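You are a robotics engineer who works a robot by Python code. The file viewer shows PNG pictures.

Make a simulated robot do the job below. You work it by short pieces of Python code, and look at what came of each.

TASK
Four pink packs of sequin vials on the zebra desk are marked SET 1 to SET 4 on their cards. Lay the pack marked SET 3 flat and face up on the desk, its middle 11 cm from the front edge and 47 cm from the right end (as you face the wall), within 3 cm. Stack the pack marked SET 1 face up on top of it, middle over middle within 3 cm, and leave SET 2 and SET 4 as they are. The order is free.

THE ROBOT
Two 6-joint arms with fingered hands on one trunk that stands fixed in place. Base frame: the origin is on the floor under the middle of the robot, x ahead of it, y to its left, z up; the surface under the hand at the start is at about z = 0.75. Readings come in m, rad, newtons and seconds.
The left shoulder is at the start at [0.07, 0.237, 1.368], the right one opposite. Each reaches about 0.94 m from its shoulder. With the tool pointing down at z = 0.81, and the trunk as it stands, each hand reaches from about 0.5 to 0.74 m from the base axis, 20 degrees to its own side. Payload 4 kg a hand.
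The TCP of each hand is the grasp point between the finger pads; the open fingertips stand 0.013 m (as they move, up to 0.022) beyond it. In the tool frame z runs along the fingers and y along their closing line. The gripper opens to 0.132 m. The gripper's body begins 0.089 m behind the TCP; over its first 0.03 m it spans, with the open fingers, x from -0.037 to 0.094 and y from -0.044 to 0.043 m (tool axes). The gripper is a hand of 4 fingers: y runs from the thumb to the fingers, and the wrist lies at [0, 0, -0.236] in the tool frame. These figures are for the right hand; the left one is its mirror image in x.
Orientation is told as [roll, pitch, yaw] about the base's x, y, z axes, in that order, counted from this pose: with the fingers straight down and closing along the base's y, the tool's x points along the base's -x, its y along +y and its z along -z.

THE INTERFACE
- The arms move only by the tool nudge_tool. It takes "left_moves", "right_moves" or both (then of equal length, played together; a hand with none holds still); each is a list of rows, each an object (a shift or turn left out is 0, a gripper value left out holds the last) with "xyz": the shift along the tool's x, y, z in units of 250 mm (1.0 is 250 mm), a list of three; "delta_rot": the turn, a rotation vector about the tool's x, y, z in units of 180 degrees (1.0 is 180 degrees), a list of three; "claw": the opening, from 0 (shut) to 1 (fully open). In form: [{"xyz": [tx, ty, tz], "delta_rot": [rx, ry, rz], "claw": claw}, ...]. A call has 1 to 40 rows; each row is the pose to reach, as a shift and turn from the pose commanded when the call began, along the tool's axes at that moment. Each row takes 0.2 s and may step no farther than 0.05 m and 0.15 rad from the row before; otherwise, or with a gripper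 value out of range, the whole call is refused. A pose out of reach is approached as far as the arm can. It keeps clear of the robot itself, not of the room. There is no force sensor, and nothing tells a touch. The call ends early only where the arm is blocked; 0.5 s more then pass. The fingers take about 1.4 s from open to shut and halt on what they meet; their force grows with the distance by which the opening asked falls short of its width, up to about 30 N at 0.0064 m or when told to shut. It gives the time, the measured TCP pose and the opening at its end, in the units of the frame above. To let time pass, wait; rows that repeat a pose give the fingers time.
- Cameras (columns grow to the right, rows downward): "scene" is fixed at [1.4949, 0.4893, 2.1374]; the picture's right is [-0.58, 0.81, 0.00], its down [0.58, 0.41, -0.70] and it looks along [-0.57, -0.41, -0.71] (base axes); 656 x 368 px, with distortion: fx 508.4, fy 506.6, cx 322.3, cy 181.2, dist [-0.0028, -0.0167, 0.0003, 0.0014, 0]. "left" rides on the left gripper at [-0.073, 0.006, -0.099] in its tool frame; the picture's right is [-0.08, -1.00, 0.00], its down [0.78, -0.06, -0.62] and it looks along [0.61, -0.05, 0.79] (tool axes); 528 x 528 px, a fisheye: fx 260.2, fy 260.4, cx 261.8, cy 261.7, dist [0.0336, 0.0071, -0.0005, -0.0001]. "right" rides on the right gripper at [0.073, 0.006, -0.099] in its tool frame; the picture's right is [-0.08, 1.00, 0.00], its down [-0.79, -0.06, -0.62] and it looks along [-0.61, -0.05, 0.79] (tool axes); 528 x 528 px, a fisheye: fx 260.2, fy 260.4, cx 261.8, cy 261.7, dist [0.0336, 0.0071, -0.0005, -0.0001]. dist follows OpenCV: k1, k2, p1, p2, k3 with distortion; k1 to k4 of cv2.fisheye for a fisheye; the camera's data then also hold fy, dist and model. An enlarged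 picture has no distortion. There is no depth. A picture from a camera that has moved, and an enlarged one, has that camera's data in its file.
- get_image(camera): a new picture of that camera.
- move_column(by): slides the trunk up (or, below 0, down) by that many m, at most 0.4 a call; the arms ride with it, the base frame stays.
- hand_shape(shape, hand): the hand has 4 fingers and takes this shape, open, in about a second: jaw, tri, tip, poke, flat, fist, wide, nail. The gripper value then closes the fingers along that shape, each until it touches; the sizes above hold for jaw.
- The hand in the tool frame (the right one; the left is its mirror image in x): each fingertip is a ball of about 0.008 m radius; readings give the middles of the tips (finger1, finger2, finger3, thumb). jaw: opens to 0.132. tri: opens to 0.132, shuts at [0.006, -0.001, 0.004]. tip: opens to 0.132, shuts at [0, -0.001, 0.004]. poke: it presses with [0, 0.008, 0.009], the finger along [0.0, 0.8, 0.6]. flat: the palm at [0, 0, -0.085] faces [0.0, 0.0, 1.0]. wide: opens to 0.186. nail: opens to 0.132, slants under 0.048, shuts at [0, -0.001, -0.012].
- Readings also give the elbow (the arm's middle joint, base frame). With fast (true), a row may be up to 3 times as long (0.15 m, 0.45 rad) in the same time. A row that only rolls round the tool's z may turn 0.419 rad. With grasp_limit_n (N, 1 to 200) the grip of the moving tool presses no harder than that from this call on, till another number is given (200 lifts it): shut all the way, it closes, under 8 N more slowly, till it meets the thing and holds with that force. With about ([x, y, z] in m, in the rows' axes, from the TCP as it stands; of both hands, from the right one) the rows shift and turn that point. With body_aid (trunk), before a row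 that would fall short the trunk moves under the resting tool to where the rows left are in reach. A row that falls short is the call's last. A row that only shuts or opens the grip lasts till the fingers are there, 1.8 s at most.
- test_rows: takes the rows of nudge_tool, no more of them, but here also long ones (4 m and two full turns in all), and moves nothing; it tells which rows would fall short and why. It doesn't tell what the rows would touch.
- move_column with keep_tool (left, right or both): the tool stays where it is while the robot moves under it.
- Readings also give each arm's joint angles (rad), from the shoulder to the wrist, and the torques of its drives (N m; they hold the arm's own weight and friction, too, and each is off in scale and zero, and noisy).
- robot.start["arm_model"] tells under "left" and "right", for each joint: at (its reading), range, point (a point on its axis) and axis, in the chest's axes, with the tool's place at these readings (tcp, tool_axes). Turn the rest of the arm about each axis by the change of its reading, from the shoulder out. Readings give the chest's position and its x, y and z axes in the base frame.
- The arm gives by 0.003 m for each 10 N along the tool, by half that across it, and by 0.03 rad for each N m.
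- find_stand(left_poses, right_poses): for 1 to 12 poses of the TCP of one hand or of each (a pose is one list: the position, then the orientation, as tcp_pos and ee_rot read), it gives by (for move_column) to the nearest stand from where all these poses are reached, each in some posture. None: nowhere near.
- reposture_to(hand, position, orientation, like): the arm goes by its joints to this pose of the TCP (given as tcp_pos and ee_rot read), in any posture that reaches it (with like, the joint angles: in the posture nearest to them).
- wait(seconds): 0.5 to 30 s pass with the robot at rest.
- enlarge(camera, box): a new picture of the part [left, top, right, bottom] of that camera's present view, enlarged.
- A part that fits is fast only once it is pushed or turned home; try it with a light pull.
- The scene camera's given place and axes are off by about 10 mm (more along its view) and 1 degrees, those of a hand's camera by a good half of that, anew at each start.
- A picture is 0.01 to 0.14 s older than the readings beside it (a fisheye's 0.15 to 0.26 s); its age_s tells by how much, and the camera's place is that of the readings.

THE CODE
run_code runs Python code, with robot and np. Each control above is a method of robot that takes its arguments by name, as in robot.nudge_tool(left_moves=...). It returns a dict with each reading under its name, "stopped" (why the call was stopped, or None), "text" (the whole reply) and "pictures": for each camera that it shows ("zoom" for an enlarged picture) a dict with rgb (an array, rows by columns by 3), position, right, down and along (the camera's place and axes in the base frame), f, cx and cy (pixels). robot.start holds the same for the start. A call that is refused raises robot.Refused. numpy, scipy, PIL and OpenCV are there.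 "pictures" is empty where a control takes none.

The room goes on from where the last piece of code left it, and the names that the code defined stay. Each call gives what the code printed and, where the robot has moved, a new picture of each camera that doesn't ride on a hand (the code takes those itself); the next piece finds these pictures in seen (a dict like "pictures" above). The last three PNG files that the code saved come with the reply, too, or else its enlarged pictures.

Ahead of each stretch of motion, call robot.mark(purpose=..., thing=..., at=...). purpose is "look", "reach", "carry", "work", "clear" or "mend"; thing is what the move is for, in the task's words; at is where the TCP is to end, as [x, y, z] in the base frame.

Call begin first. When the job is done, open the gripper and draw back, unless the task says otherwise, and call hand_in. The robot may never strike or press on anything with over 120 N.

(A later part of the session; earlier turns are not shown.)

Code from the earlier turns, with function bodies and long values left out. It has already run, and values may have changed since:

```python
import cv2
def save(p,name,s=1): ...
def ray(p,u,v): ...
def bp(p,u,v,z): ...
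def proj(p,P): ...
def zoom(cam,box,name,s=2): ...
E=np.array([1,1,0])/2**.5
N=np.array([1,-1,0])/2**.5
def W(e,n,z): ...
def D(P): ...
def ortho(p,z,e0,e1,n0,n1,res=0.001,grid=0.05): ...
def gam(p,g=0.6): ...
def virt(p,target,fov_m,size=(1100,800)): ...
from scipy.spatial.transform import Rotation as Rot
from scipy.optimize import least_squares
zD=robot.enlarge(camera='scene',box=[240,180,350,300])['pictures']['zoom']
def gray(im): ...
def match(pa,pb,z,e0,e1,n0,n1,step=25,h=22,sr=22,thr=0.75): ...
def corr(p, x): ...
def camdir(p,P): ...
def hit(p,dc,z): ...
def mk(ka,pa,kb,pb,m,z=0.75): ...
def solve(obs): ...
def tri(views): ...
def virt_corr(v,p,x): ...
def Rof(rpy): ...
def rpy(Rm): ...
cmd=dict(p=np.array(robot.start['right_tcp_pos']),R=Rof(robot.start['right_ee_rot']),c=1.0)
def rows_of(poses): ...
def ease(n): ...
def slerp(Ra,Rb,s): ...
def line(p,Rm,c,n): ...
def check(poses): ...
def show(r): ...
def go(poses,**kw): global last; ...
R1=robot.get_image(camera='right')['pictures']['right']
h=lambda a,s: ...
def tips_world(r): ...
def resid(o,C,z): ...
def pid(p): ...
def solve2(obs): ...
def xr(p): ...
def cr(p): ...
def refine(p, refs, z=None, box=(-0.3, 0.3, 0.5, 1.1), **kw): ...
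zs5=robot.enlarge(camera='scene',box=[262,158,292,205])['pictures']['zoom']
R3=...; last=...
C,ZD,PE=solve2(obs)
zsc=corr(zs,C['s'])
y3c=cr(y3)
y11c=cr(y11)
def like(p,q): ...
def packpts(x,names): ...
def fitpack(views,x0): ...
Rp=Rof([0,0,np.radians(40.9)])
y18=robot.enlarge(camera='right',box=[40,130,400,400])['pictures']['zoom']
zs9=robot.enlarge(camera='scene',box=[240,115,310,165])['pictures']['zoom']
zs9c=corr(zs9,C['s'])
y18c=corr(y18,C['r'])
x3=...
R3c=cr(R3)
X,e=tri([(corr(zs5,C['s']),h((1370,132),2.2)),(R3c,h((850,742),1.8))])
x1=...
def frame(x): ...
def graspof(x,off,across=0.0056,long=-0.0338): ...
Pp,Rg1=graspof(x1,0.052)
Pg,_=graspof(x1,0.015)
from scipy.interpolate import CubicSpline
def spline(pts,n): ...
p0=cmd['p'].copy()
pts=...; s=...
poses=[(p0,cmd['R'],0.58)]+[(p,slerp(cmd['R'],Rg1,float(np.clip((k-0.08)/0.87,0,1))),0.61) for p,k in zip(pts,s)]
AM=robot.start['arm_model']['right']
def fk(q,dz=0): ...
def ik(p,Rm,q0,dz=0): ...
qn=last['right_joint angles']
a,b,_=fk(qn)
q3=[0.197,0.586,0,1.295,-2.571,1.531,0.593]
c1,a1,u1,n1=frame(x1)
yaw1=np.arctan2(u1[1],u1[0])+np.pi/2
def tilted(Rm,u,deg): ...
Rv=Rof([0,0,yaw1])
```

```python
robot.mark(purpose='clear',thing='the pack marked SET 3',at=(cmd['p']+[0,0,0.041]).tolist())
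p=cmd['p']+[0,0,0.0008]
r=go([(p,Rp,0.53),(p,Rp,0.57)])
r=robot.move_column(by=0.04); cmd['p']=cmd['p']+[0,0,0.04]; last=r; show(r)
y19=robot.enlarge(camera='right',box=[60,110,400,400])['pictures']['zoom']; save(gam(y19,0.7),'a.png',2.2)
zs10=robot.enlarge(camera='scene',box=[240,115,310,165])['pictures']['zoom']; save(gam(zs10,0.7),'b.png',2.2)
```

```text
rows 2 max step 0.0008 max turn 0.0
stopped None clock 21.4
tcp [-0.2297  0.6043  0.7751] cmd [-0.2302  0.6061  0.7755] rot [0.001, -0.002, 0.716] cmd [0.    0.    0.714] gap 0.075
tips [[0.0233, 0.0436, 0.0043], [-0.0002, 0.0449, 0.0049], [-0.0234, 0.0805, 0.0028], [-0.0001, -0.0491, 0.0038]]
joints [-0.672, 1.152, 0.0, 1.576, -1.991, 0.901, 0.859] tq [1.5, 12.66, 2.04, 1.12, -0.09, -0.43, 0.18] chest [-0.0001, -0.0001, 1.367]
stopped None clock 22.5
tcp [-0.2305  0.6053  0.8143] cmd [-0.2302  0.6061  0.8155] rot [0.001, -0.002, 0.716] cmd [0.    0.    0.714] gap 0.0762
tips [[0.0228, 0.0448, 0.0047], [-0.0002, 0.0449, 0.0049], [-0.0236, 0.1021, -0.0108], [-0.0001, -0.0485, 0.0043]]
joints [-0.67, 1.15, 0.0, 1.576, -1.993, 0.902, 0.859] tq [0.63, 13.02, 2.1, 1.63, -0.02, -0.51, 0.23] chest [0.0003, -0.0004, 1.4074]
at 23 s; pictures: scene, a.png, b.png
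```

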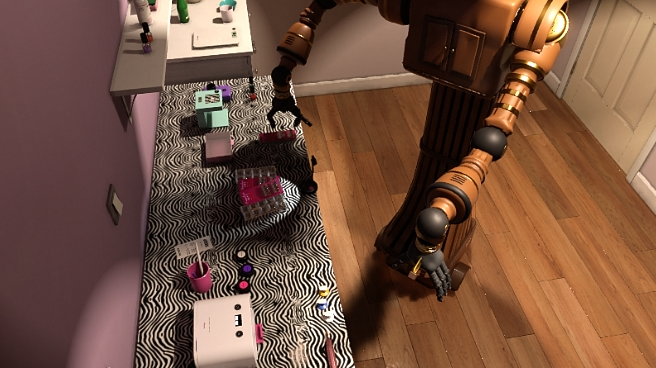

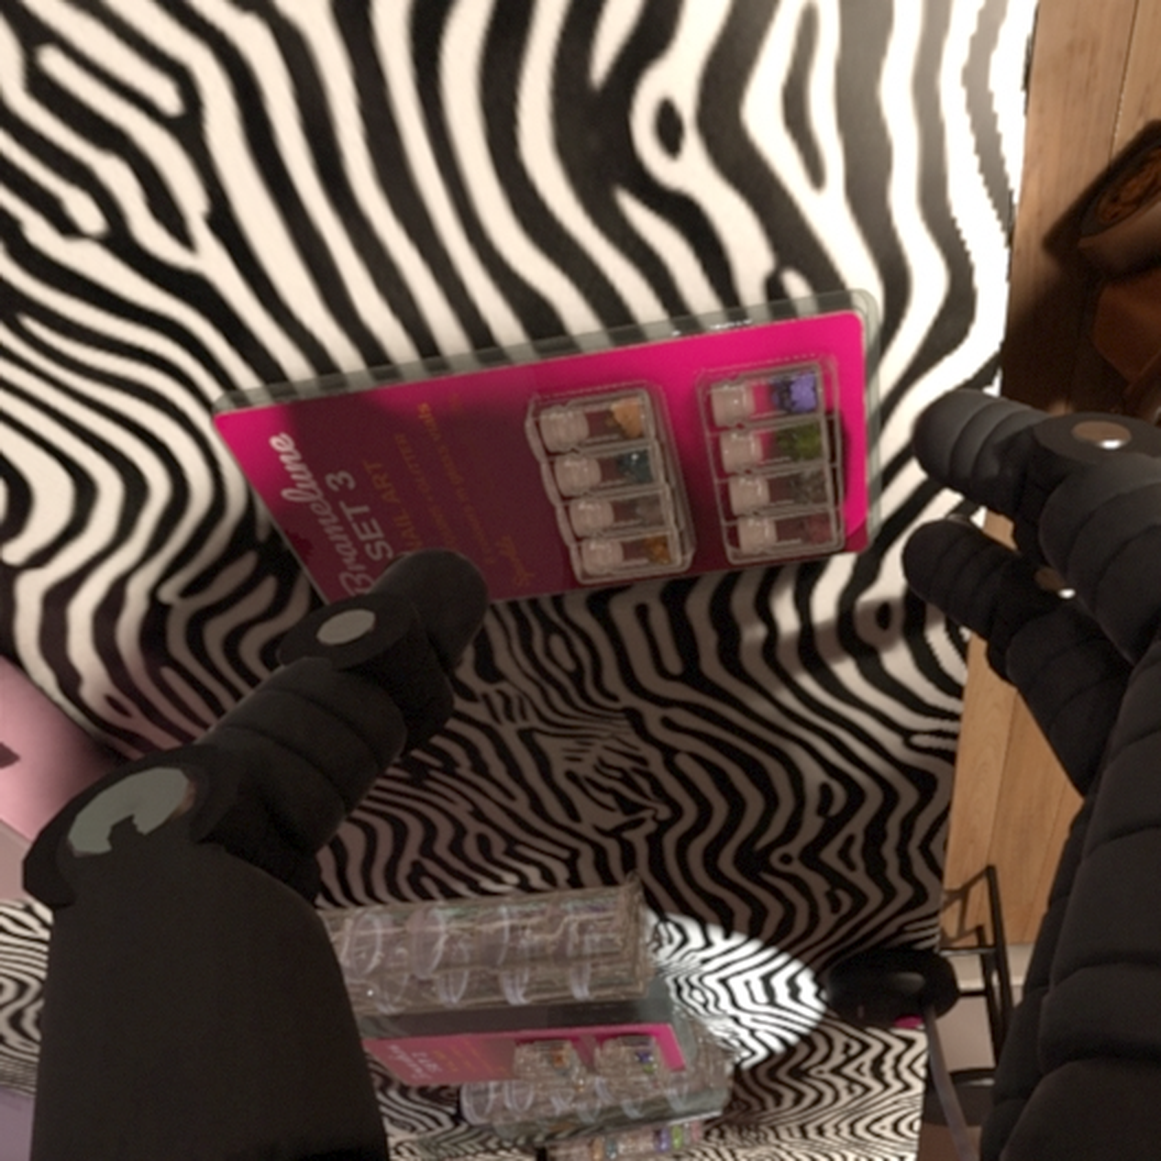

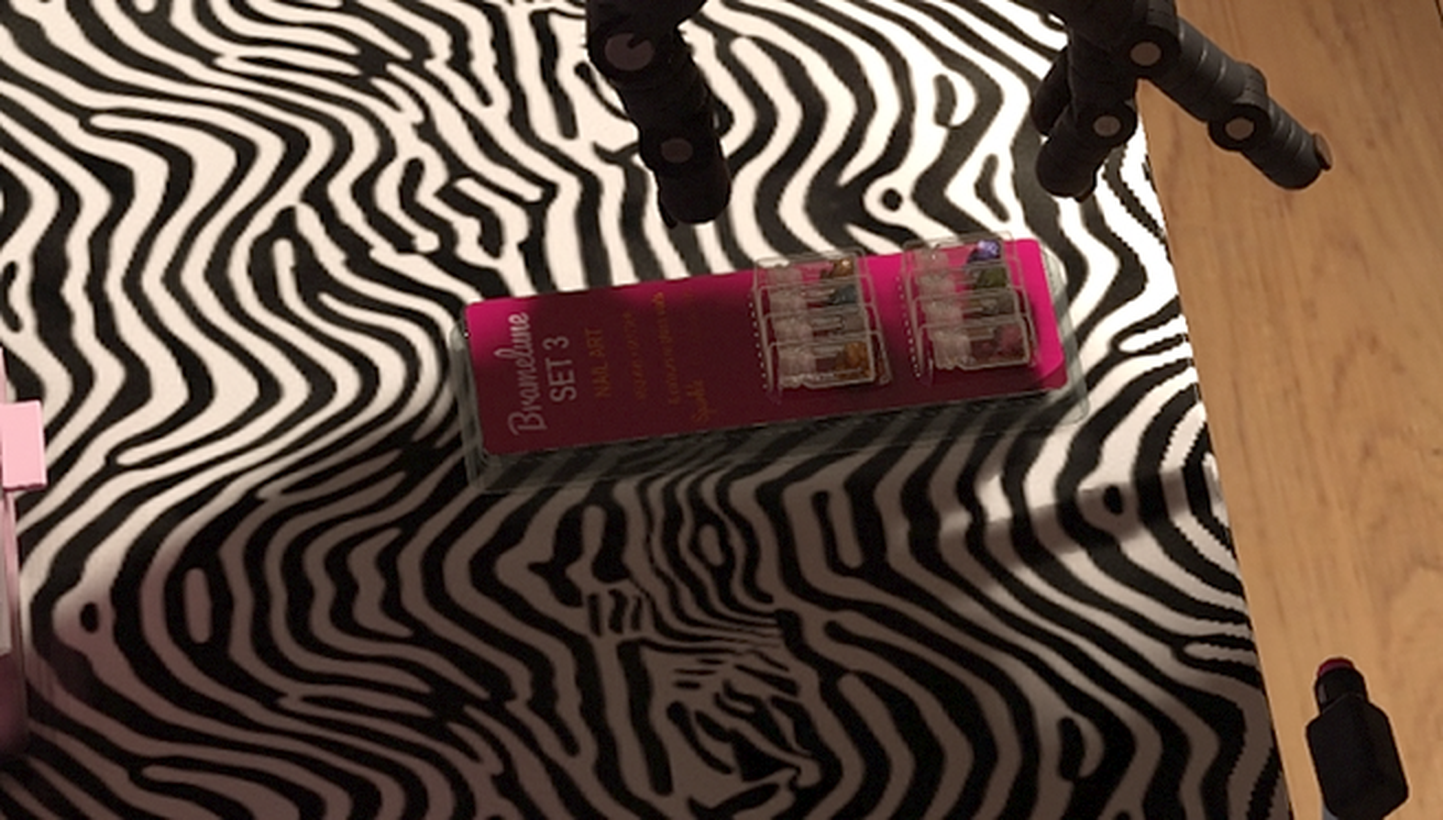

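```python
zs10c=corr(zs10,C['s']); y19c=corr(y19,C['r'])
x3=fitpack([(y19c,2.2,dict(rb=(213,413),rf=(863,307),lf=(868,551)),1),(zs10c,2.2,dict(rf=(1040,236),lf=(1069,386),rb=(463,304),lb=(484,457)),0.5)],x3)
Rg1=tilted(Rv,u1,4)
def pinch(x,Rm,hb,across=0.0):
    c,a,u,nn=frame(x); return c+u*(-0.0328)+a*across+nn*hb-Rm@np.array([0,-0.001,0.0045])
Pg=pinch(x1,Rg1,0.0105); Pp=Pg+[0,0,0.035]; print(D(Pg),D(Pp))
p0=cmd['p'].copy()
pts,s=spline([p0,W(-0.19,0.632,0.842),W(-0.10,0.676,0.866),W(0.02,0.697,0.872),W(0.09,0.699,0.864),Pp],15)
poses=[(p,slerp(cmd['R'],Rg1,float(np.clip(k/0.9,0,1))),1+(0.61-1)*min(1,(i+1)/8)) for i,(p,k) in enumerate(zip(pts,s))]
check(poses)
t=robot.test_rows(right_moves=rows_of(poses+[(Pg,Rg1,0.61)]))['text']; print(t)
if 'every row' in t:
    robot.mark(purpose='reach',thing='the pack marked SET 1',at=Pg.tolist())
    r=robot.hand_shape(shape='tip',hand='right'); cmd['c']=1.0; last=r; show(r)
    r=go(poses)
    R5=robot.get_image(camera='right')['pictures']['right']
    y20=robot.enlarge(camera='right',box=[90,110,400,400])['pictures']['zoom']; save(gam(y20,0.6),'a.png',2.2)
    zs11=robot.enlarge(camera='scene',box=[232,160,292,222])['pictures']['zoom']; save(gam(zs11,0.6),'b.png',2.4)
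```

```text
centre [-0.228   0.639   0.7606] long [0.005 1.    0.003] across [ 1.    -0.005 -0.   ] res mm 1.12
{'rf': [-0.2586, 0.5657, 0.7604], 'lf': [-0.1983, 0.5654, 0.7604], 'rb': [-0.2578, 0.7127, 0.7608], 'lb': [-0.1975, 0.7124, 0.7608]}
[0.11699382 0.69844377 0.81641502] [0.11699382 0.69844377 0.85141502]
rows 15 max step 0.0398 max turn 0.041
every row is in reach
right fingertips at the last pose, as now bent (base frame): [[0.525, -0.408, 0.81], [0.536, -0.388, 0.812], [0.497, -0.341, 0.829], [0.617, -0.433, 0.813]]
stopped None clock 23.4
tcp [-0.2305  0.6043  0.815 ] cmd [-0.2302  0.6061  0.8155] rot [0.001, -0.002, 0.716] cmd [0.    0.    0.714] gap 0.1321
tips [[0.0221, 0.0969, -0.0074], [0.0, 0.0732, 0.0062], [-0.0228, 0.1028, -0.0122], [-0.0001, -0.074, 0.0039]]
joints [-0.67, 1.152, 0.0, 1.578, -1.991, 0.902, 0.859] tq [1.43, 12.66, 2.02, 1.28, -0.09, -0.45, 0.19] chest [-0.0006, 0.0003, 1.4073]
rows 15 max step 0.0398 max turn 0.041
stopped None clock 26.9
tcp [0.1165 0.6959 0.8533] cmd [0.117  0.6984 0.8514] rot [-0.001, -0.071, 1.063] cmd [-0.    -0.07   1.064] gap 0.0812
tips [[0.0236, 0.0978, -0.0089], [0.0003, 0.0482, 0.0046], [-0.0234, 0.1026, -0.013], [-0.0007, -0.0499, 0.0037]]
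joints [0.4, 0.368, 0.0, 1.169, -2.738, 1.566, 0.367] tq [14.24, 6.33, 1.89, 7.37, -0.07, -0.44, 0.24] chest [-0.0003, 0.0003, 1.4073]
at 27 s; pictures: scene, a.png, b.png
```

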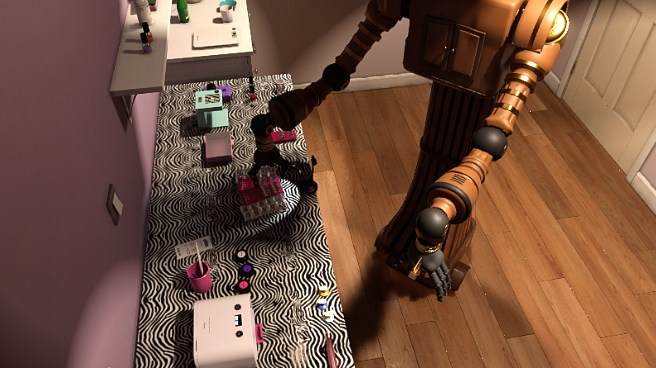

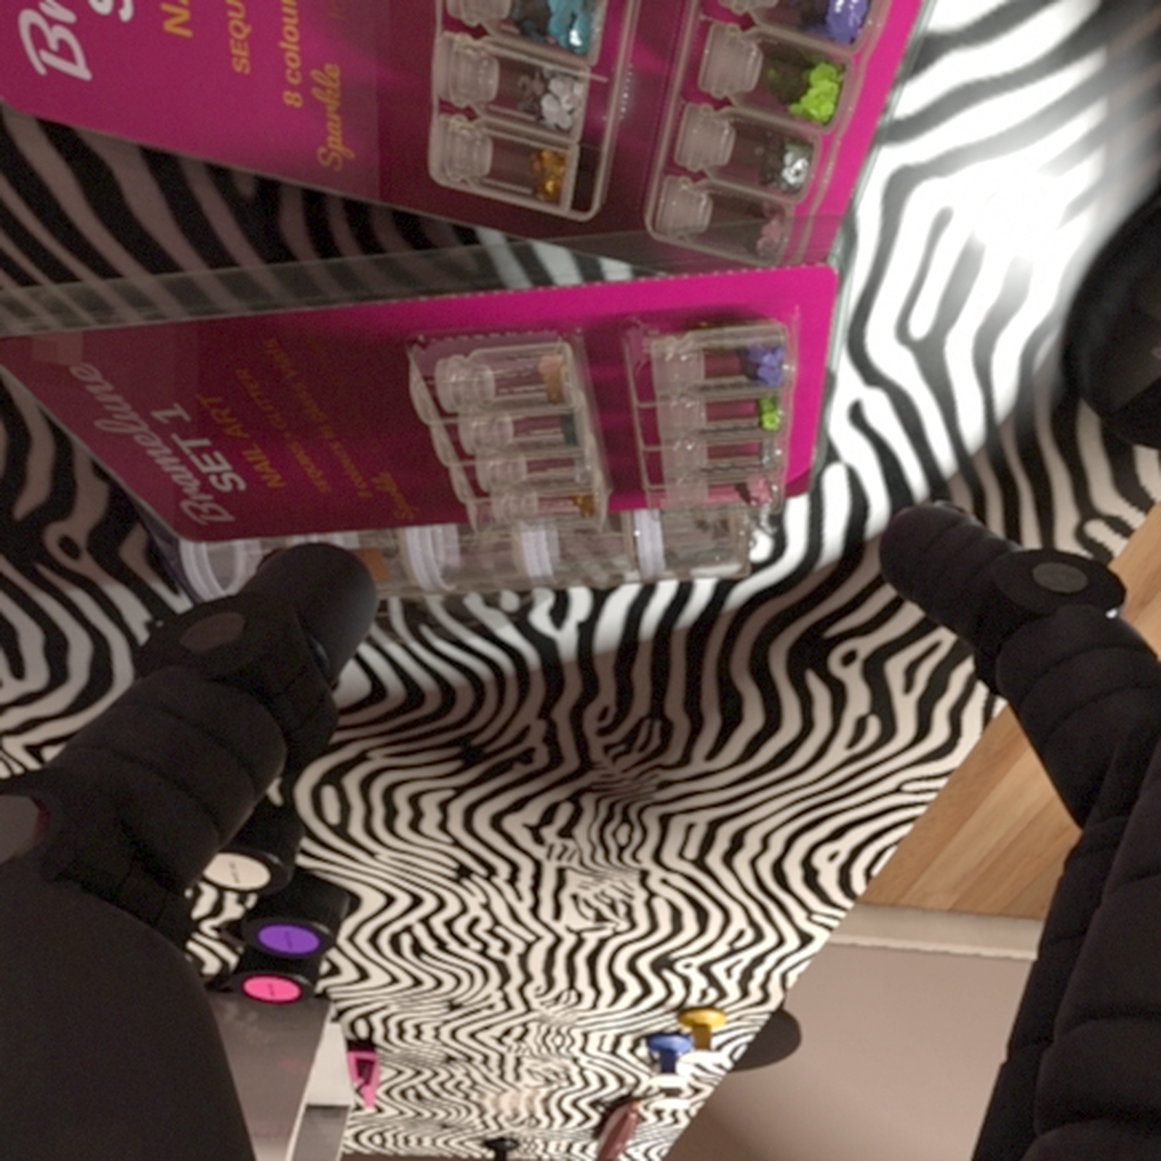

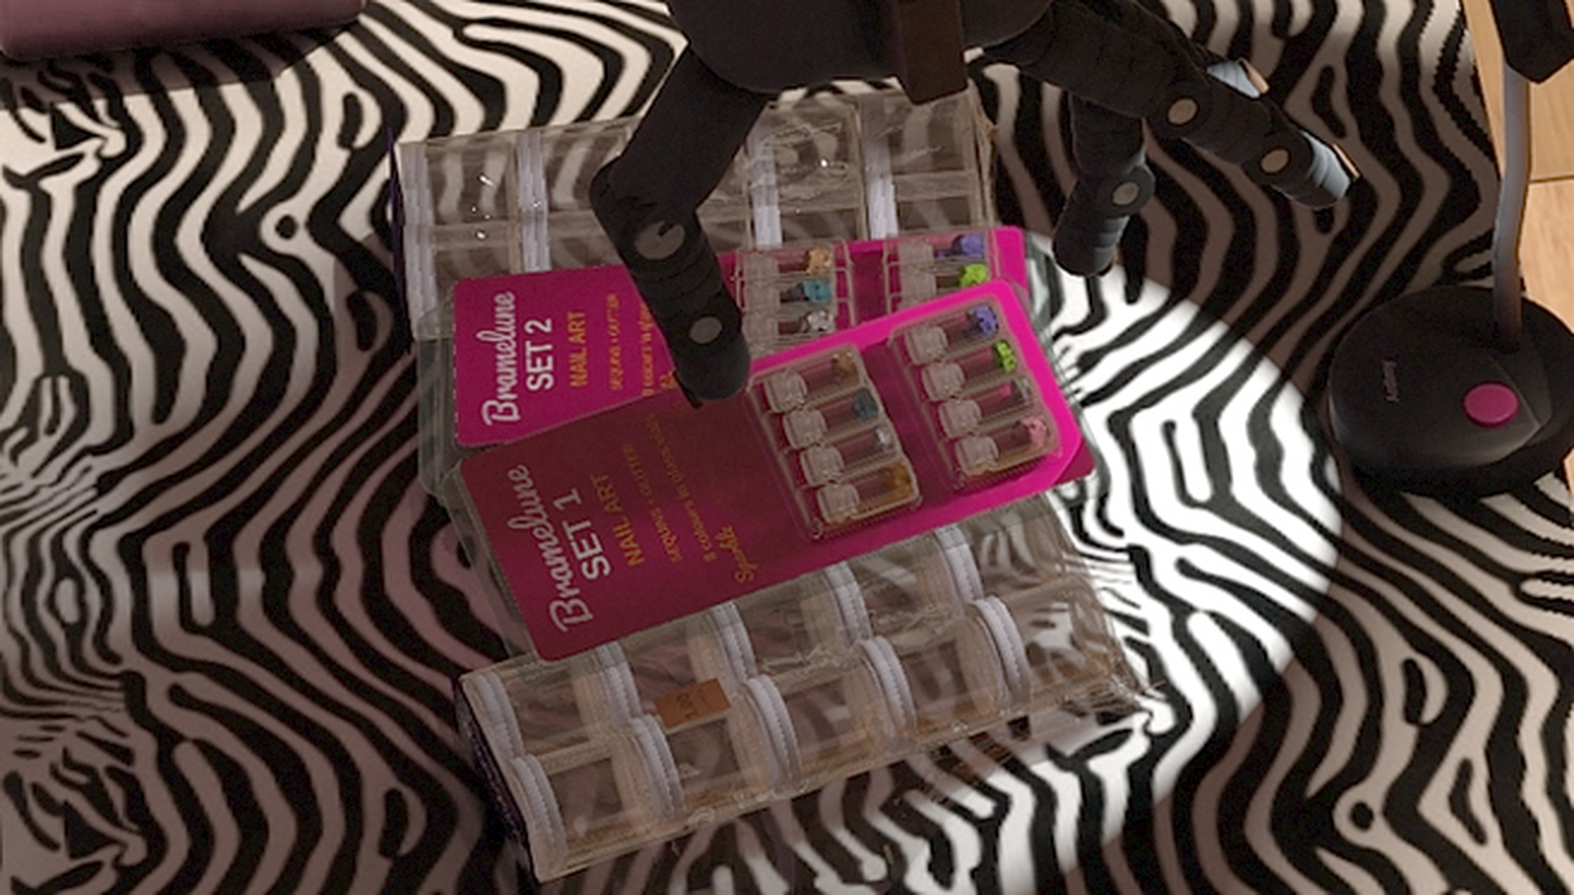

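```python
zEc=corr(zD,C['s'])
R5r=refine(R5,[zEc,cr(R1),cr(R3)],box=(-0.15,0.42,0.5,0.98),step=14,h=16,sr=8)
y20r=like(y20,R5r)
y21=robot.enlarge(camera='right',box=[80,130,350,280])['pictures']['zoom']; save(gam(y21,0.55),'a.png',2.6)
print(proj(y20r,packpts(x1,['rf','lf','rb','lb']))*2.2+0.6)
print(proj(like(y21,R5r),packpts(x1,['rf','lf','rb','lb']))*2.6+0.8)
# TCP that goes with a refined camera pose
def tcp_of(pr,raw,r):
    q=corr(raw,C['r']); Mq=np.stack([q['right'],q['down'],q['along']],1); Mr=np.stack([pr['right'],pr['down'],pr['along']],1)
    T=Mr@np.linalg.inv(Mq); return pr['position']+T@(np.array(r['right_tcp_pos'])-q['position']), T@Rof(r['right_ee_rot'])
tp,tR=tcp_of(R5r,R5,last); print(D(tp).round(4),rpy(tR).round(4))
a,b,_=fk(last['right_joint angles'],0.04); print('fk',D(a).round(4))
```

```text
873 matches, cost 89.3 x [-0.3 -0.6  0.8 -0.6  2.1  1.1] cam [0.0412 0.7072 0.9418] shift [ 0.2  0.3 -1. ]
[[836.9396513  265.37693424]
 [802.63089541 497.68743249]
 [-27.49389801 338.77375878]
 [185.17825528 543.4163274 ]]
[[1210.8902126   506.66355049]
 [1162.94804221  831.28824767]
 [   2.95307118  609.22637964]
 [ 300.13565173  895.18862572]]
[0.1167 0.696  0.8523] [ 0.0013 -0.0718  1.0634]
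fk [0.1168 0.6958 0.8539]
at 27 s; pictures: a.png
```

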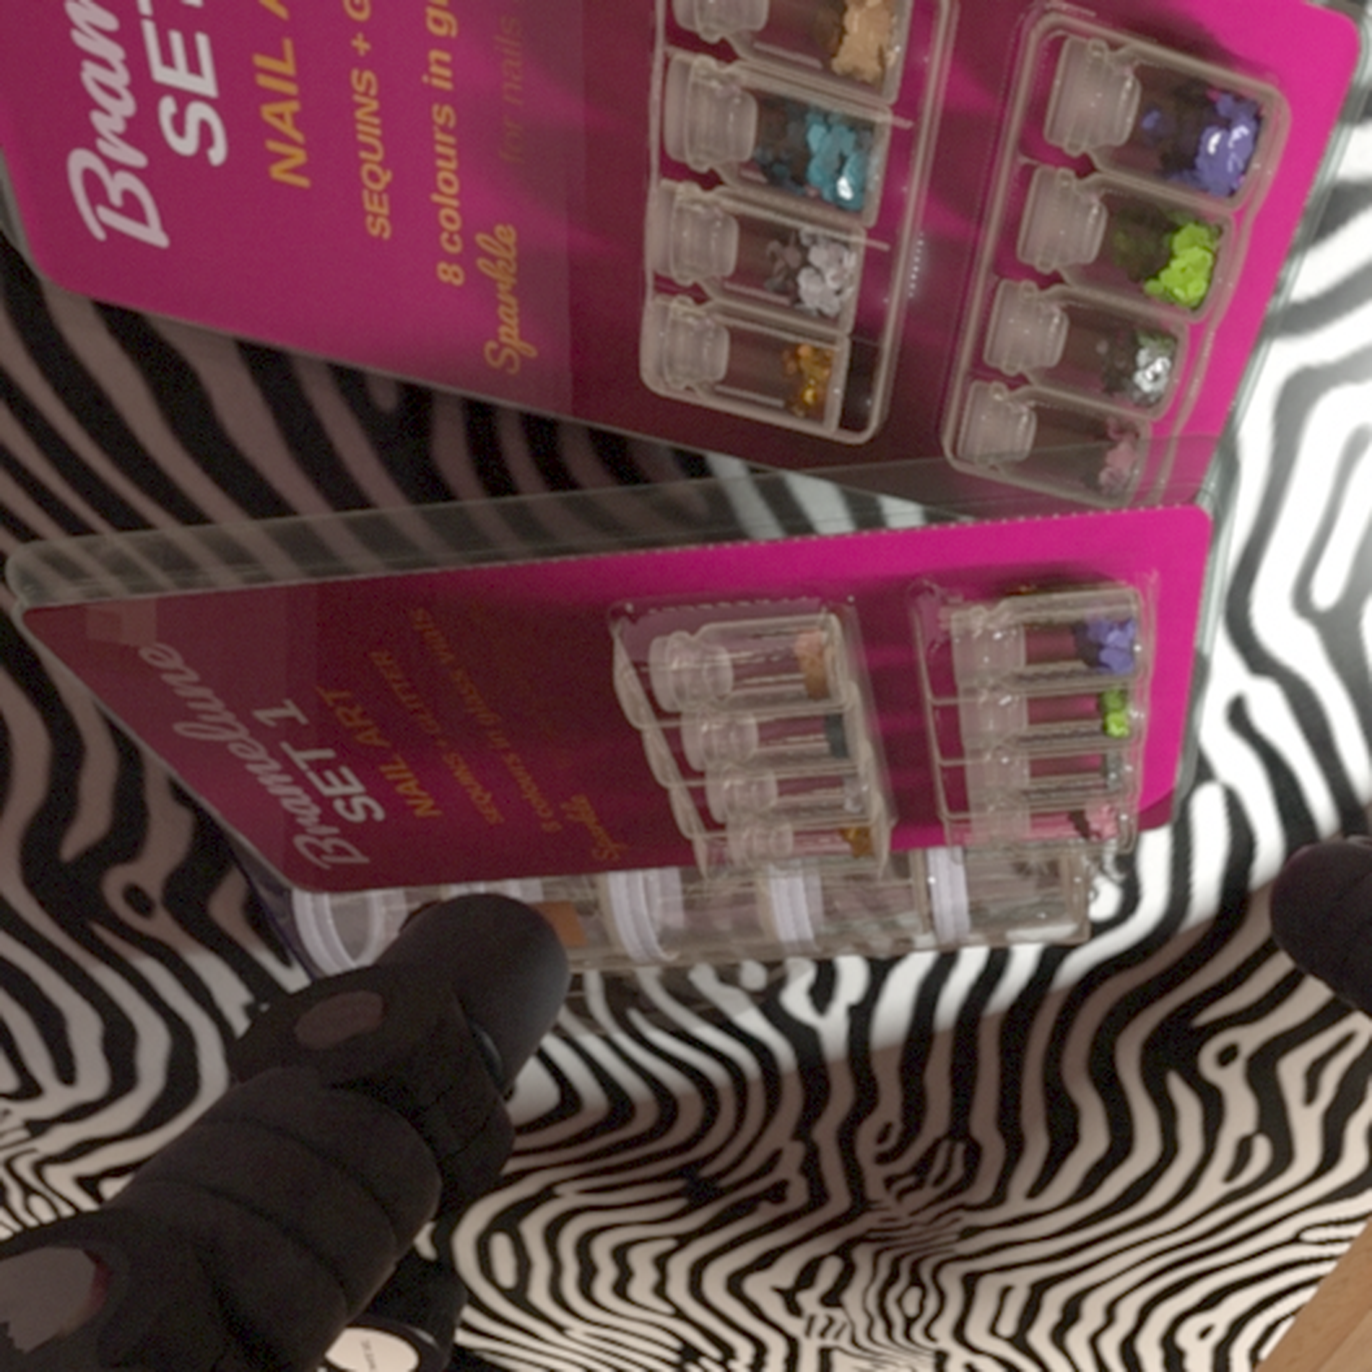

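```python
y21r=like(y21,R5r)
x1=fitpack([(zsc,2.4,dict(rf=(1012,275),lf=(1098,472),rb=(457,461),lb=(538,665)),0.4),(y11c,2.4,dict(rf=(1073,511),lf=(1121,632),rb=(127,713),lb=(333,788)),0.6),(y21r,2.6,dict(rf=(1213,505),lf=(1168,827),rb=(6,607),lb=(302,895)),1.5)],x1)
c1,a1,u1,n1=frame(x1)
for nm,uv in (('front end',(1140,745)),('back end',(660,765))):
    d=ray(y21r,*h(uv,2.6))[0]; t=((c1+n1*0.008-y21r['position'])@n1)/(d@n1); X=y21r['position']+t*d-c1; print(nm,round(X@u1,4),round(X@a1,4))
want=pinch(x1,Rg1,0.0093); print(D(want),D(want-tp))
G1=cmd['p']+(want-tp)
p0=cmd['p'].copy(); poses=[]
for i,s in enumerate(ease(7)):
    k=min(1,(i+1)/4)
    poses.append((np.r_[(p0+(G1-p0)*k)[:2],p0[2]+(G1[2]-p0[2])*s],Rg1,0.61))
r=go(poses)
R6=robot.get_image(camera='right')['pictures']['right']
y22=robot.enlarge(camera='right',box=[100,130,380,330])['pictures']['zoom']; save(gam(y22,0.55),'a.png',2.6)
zs12=robot.enlarge(camera='scene',box=[232,160,292,222])['pictures']['zoom']; save(gam(zs12,0.6),'b.png',2.4)
R6r=refine(R6,[zEc,R5r],box=(-0.15,0.42,0.5,0.98),step=14,h=16,sr=8)
tp,tR=tcp_of(R6r,R6,last); print(D(tp).round(4),rpy(tR).round(4))
for T in (tp+np.array(last['right_fingertips'])@tR.T)[[1,3]]: print('tip long/across/height',[round((T-c1)@v,4) for v in (u1,a1,n1)])
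```

```text
centre [0.1232 0.7315 0.8021] long [0.275 0.961 0.005] across [ 0.916 -0.261 -0.305] res mm 0.73
{'rf': [0.0754, 0.6687, 0.8109], 'lf': [0.1306, 0.653, 0.7925], 'rb': [0.1159, 0.81, 0.8116], 'lb': [0.1711, 0.7943, 0.7932]}
front end -0.0662 0.0008
back end 0.0002 -0.0027
[0.11634778 0.6982713  0.81524713] [-0.00037916  0.00231731 -0.03706849]
rows 7 max step 0.0083 max turn 0.0
stopped None clock 28.7
tcp [0.1181 0.7    0.8153] cmd [0.1166 0.7008 0.8143] rot [-0.004, -0.07, 1.062] cmd [-0.    -0.07   1.064] gap 0.0816
tips [[0.023, 0.0998, -0.0096], [0.0006, 0.049, 0.004], [-0.0234, 0.1026, -0.013], [-0.0007, -0.0499, 0.0037]]
joints [0.428, 0.344, 0.0, 1.018, -2.763, 1.45, 0.323] tq [14.05, 5.24, 2.3, 6.77, -0.16, -0.59, 0.22] chest [-0.0007, 0.0006, 1.4073]
810 matches, cost 137.8 x [-0.6  0.8 -0.9 -1.4  2.1 -1.1] cam [0.0415 0.7108 0.9039] shift [0.1 0.6 1.2]
[0.1183 0.7004 0.8166] [-0.0033 -0.0714  1.0641]
tip long/across/height [np.float64(-0.0802), np.float64(0.0), np.float64(0.0113)]
tip long/across/height [np.float64(0.0187), np.float64(0.0011), np.float64(0.0119)]
at 29 s; pictures: scene, a.png, b.png
```

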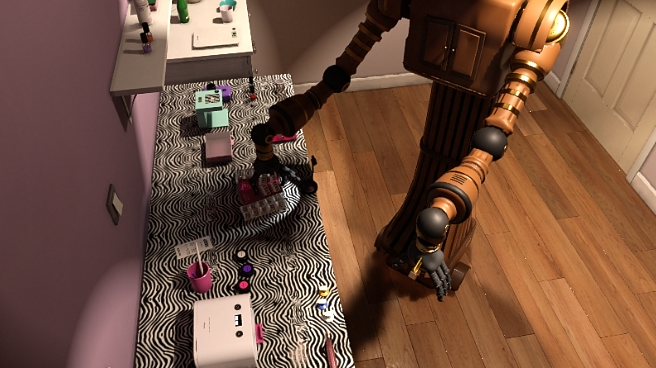

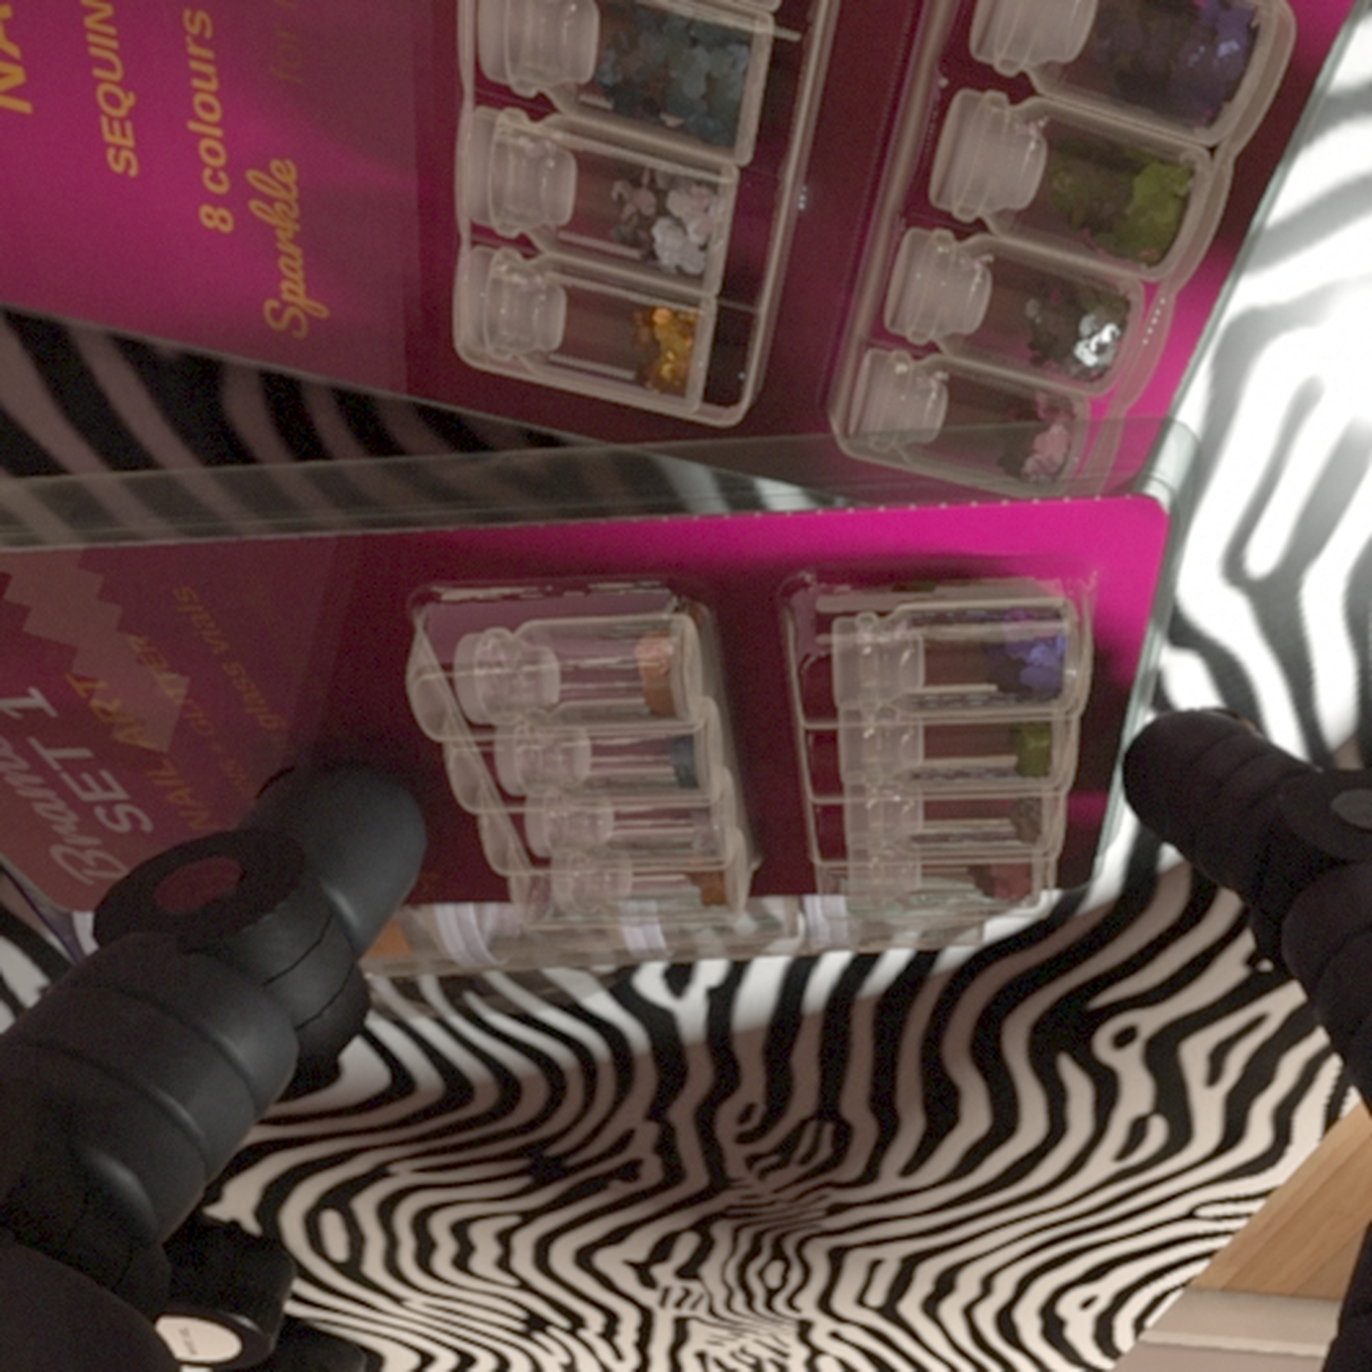

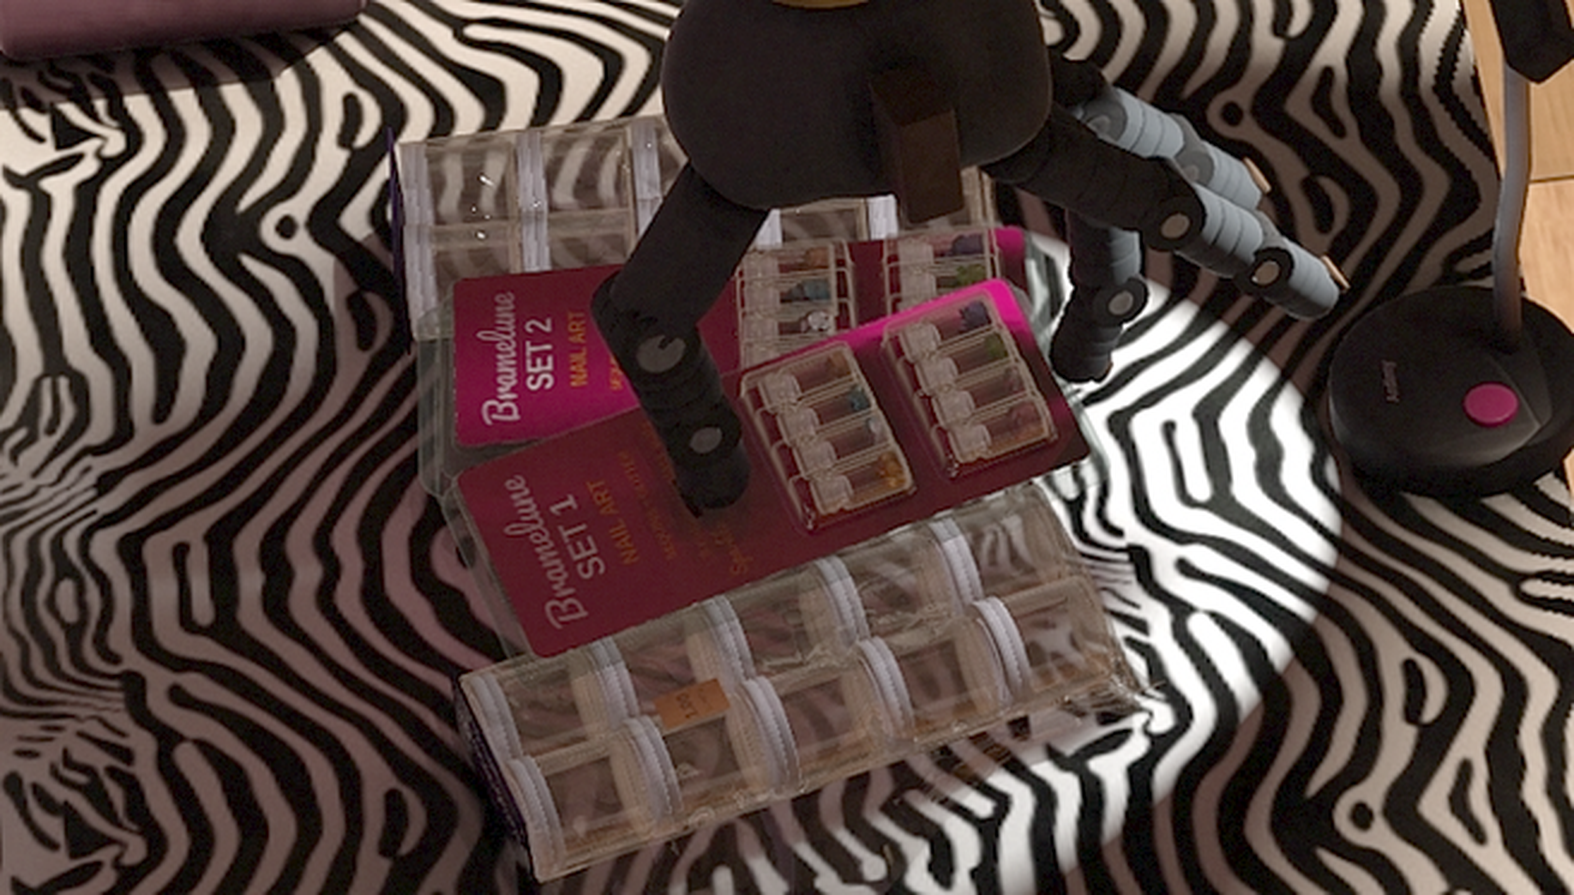

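```python
y23=robot.enlarge(camera='right',box=[40,130,360,330])['pictures']['zoom']; save(gam(y23,0.55),'a.png',2.6)
zs13=robot.enlarge(camera='scene',box=[240,174,284,212])['pictures']['zoom']; save(gam(zs13,0.55),'b.png',2.4)
zs12c=corr(zs12,C['s']); y22r=like(y22,R6r); y23r=like(y23,R6r)
x1b=fitpack([(zs12c,2.4,dict(rf=(1009,275),lf=(1090,457),rb=(449,477),lb=(531,660)),0.5),(y22r,2.6,dict(rf=(1169,494),lf=(1095,890),lb=(48,912)),1)],x1)
c2,a2,u2,n2=frame(x1b)
for T in (tp+np.array(last['right_fingertips'])@tR.T)[[1,3]]: print('tip long/across/height',[round((T-c2)@v,4) for v in (u2,a2,n2)])
print(proj(y23r,packpts(x1b,['rf','lf','rb','lb']))*2.6+0.8); print(proj(corr(zs13,C['s']),packpts(x1b,['rf','lf','rb','lb']))*2.4+0.7)
```

```text
centre [0.1218 0.7328 0.8013] long [ 0.255  0.966 -0.043] across [ 0.956 -0.259 -0.138] res mm 1.53
{'rf': [0.0742, 0.6696, 0.8087], 'lf': [0.1319, 0.654, 0.8003], 'rb': [0.1117, 0.8116, 0.8023], 'lb': [0.1694, 0.796, 0.794]}
tip long/across/height [np.float64(-0.0816), np.float64(0.0025), np.float64(0.008)]
tip long/across/height [np.float64(0.0171), np.float64(0.005), np.float64(0.0134)]
[[1294.6461924   555.44894406]
 [1226.61147889  871.6244852 ]
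 [ 130.20472361  603.35795431]
 [ 416.40738142  886.32164255]]
[[1137.83451464  121.60101134]
 [1282.27381551  408.93573909]
 [ 243.92902573  435.76526152]
 [ 375.30553508  734.76086306]]
at 29 s; pictures: a.png, b.png
```

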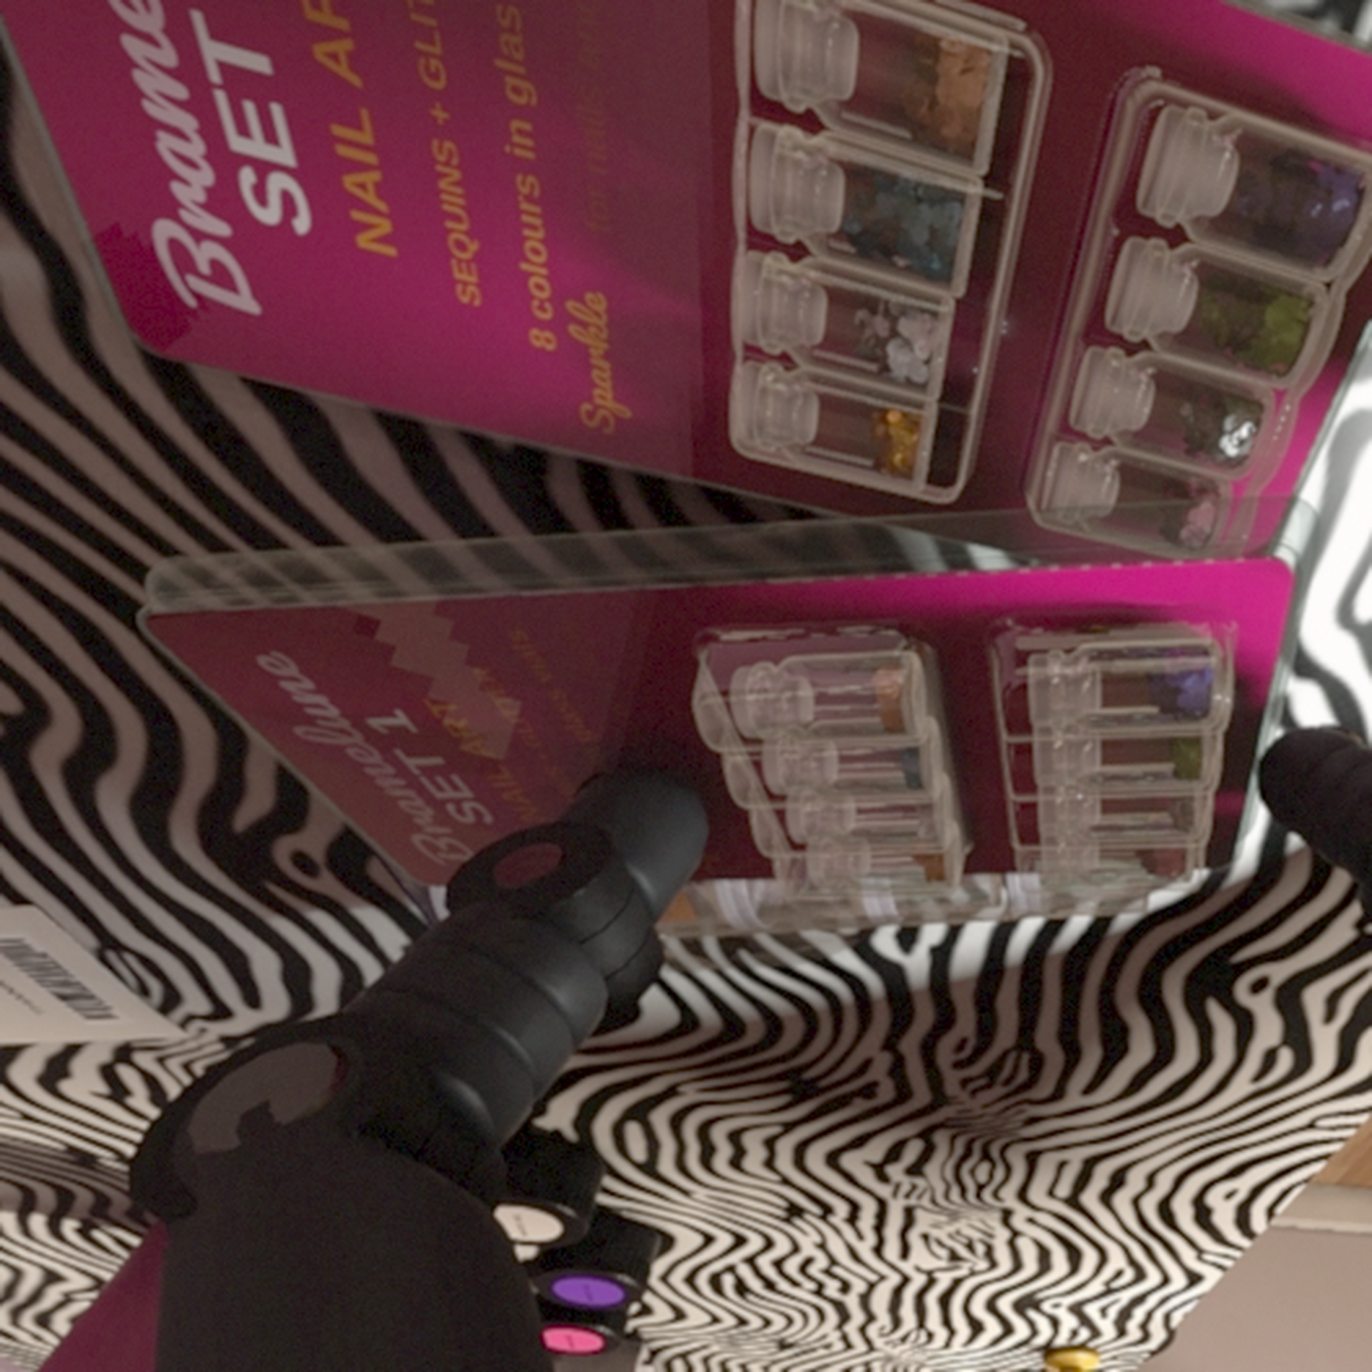

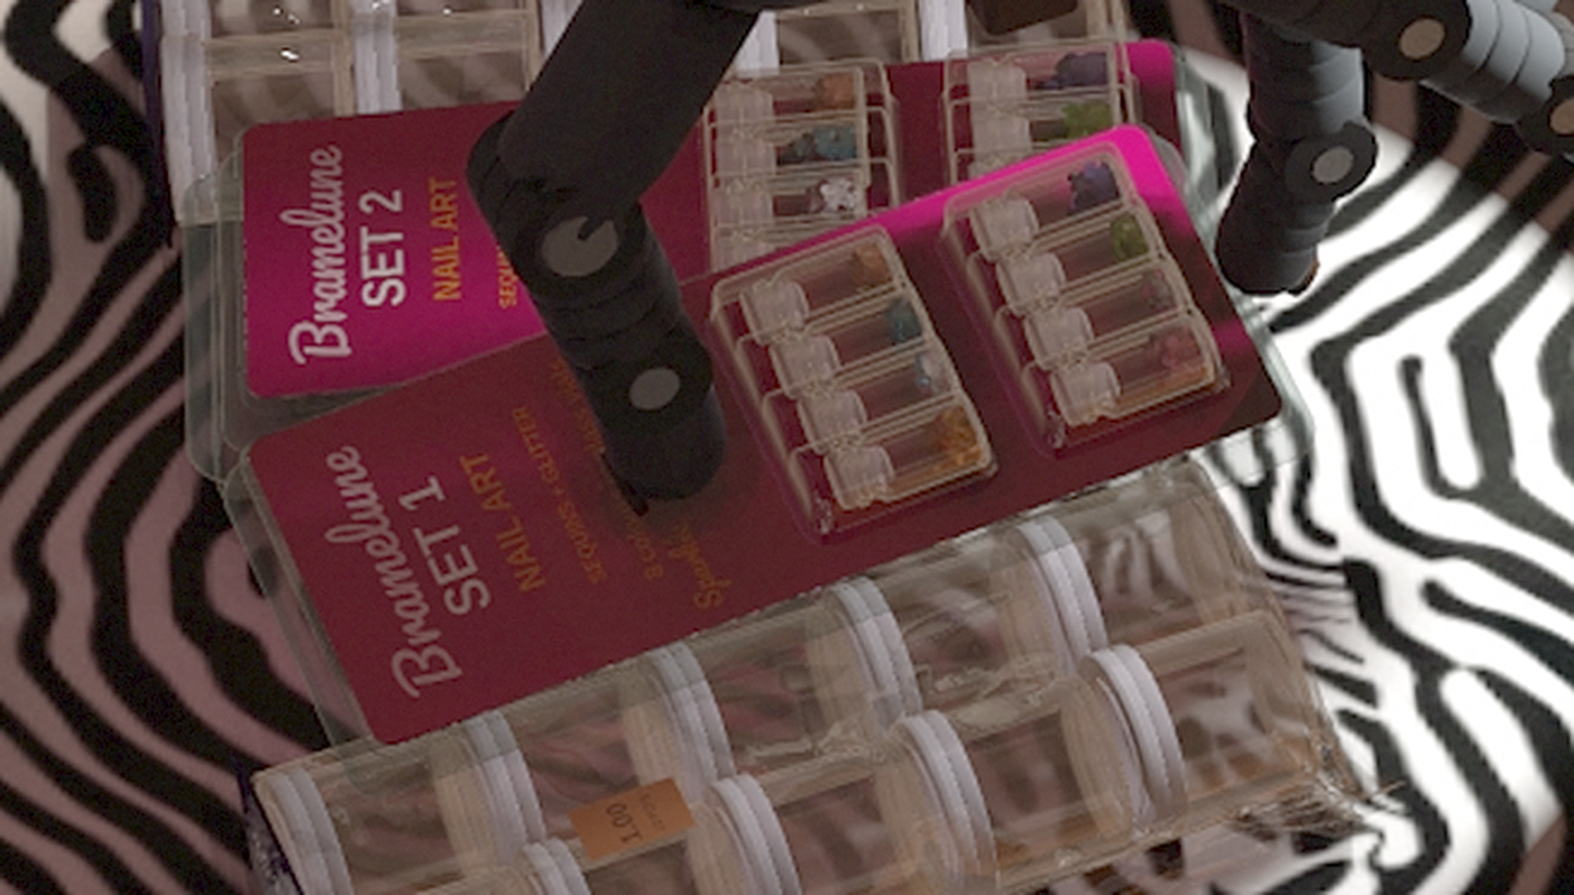

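```python
zs13c=corr(zs13,C['s'])
vh=(y23r,2.6,dict(rf=(1294,556),lf=(1232,871),rb=(141,611),lb=(415,886)),1)
vs=(zs13c,2.4,dict(rf=(1138,119),lf=(1286,413),rb=(238,443),lb=(376,750)),0.7)
TT=(tp+np.array(last['right_fingertips'])@tR.T)[[1,3]]
for v in ([vh],[vh,vs]):
    xx=fitpack(v,x1b); c2,a2,u2,n2=frame(xx)
    for T in TT: print('   tip long/across/height',[float(round((T-c2)@w,4)) for w in (u2,a2,n2)])
x1c=xx
im=np.ascontiguousarray(cv2.resize(gam(zs13,0.5),None,fx=2.4,fy=2.4,interpolation=cv2.INTER_CUBIC))
for T in TT:
    d=T-zs13c['position']; d/=np.linalg.norm(d); a=np.cross(d,[0,0,1]); a/=np.linalg.norm(a); b=np.cross(d,a)
    t=np.linspace(0,2*np.pi,40)[:,None]; uv=proj(zs13c,T+0.008*(np.cos(t)*a+np.sin(t)*b))*2.4+0.7
    cv2.polylines(im,[uv.round().astype(np.int32)],True,(0,255,0),1)
save(im,'a.png')
y24=robot.enlarge(camera='right',box=[150,220,240,310])['pictures']['zoom']; save(gam(y24,0.45),'b.png',2)
zs14=robot.enlarge(camera='scene',box=[252,186,266,200])['pictures']['zoom']; save(gam(zs14,0.45),'c.png',2)
```

```text
centre [0.1223 0.7323 0.8009] long [ 0.257  0.966 -0.039] across [ 0.956 -0.26  -0.132] res mm 0.91
{'rf': [0.0746, 0.6692, 0.8078], 'lf': [0.1322, 0.6535, 0.7998], 'rb': [0.1124, 0.8111, 0.8021], 'lb': [0.1701, 0.7954, 0.7941]}
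   tip long/across/height [-0.0812, 0.002, 0.0087]
   tip long/across/height [0.0175, 0.0044, 0.0136]
centre [0.1224 0.7327 0.801 ] long [ 0.261  0.964 -0.048] across [ 0.954 -0.265 -0.142] res mm 1.21
{'rf': [0.0744, 0.6699, 0.8087], 'lf': [0.1319, 0.6539, 0.8002], 'rb': [0.1128, 0.8116, 0.8017], 'lb': [0.1703, 0.7956, 0.7932]}
   tip long/across/height [-0.0817, 0.0024, 0.008]
   tip long/across/height [0.017, 0.0043, 0.0138]
at 29 s; pictures: a.png, b.png, c.png
```

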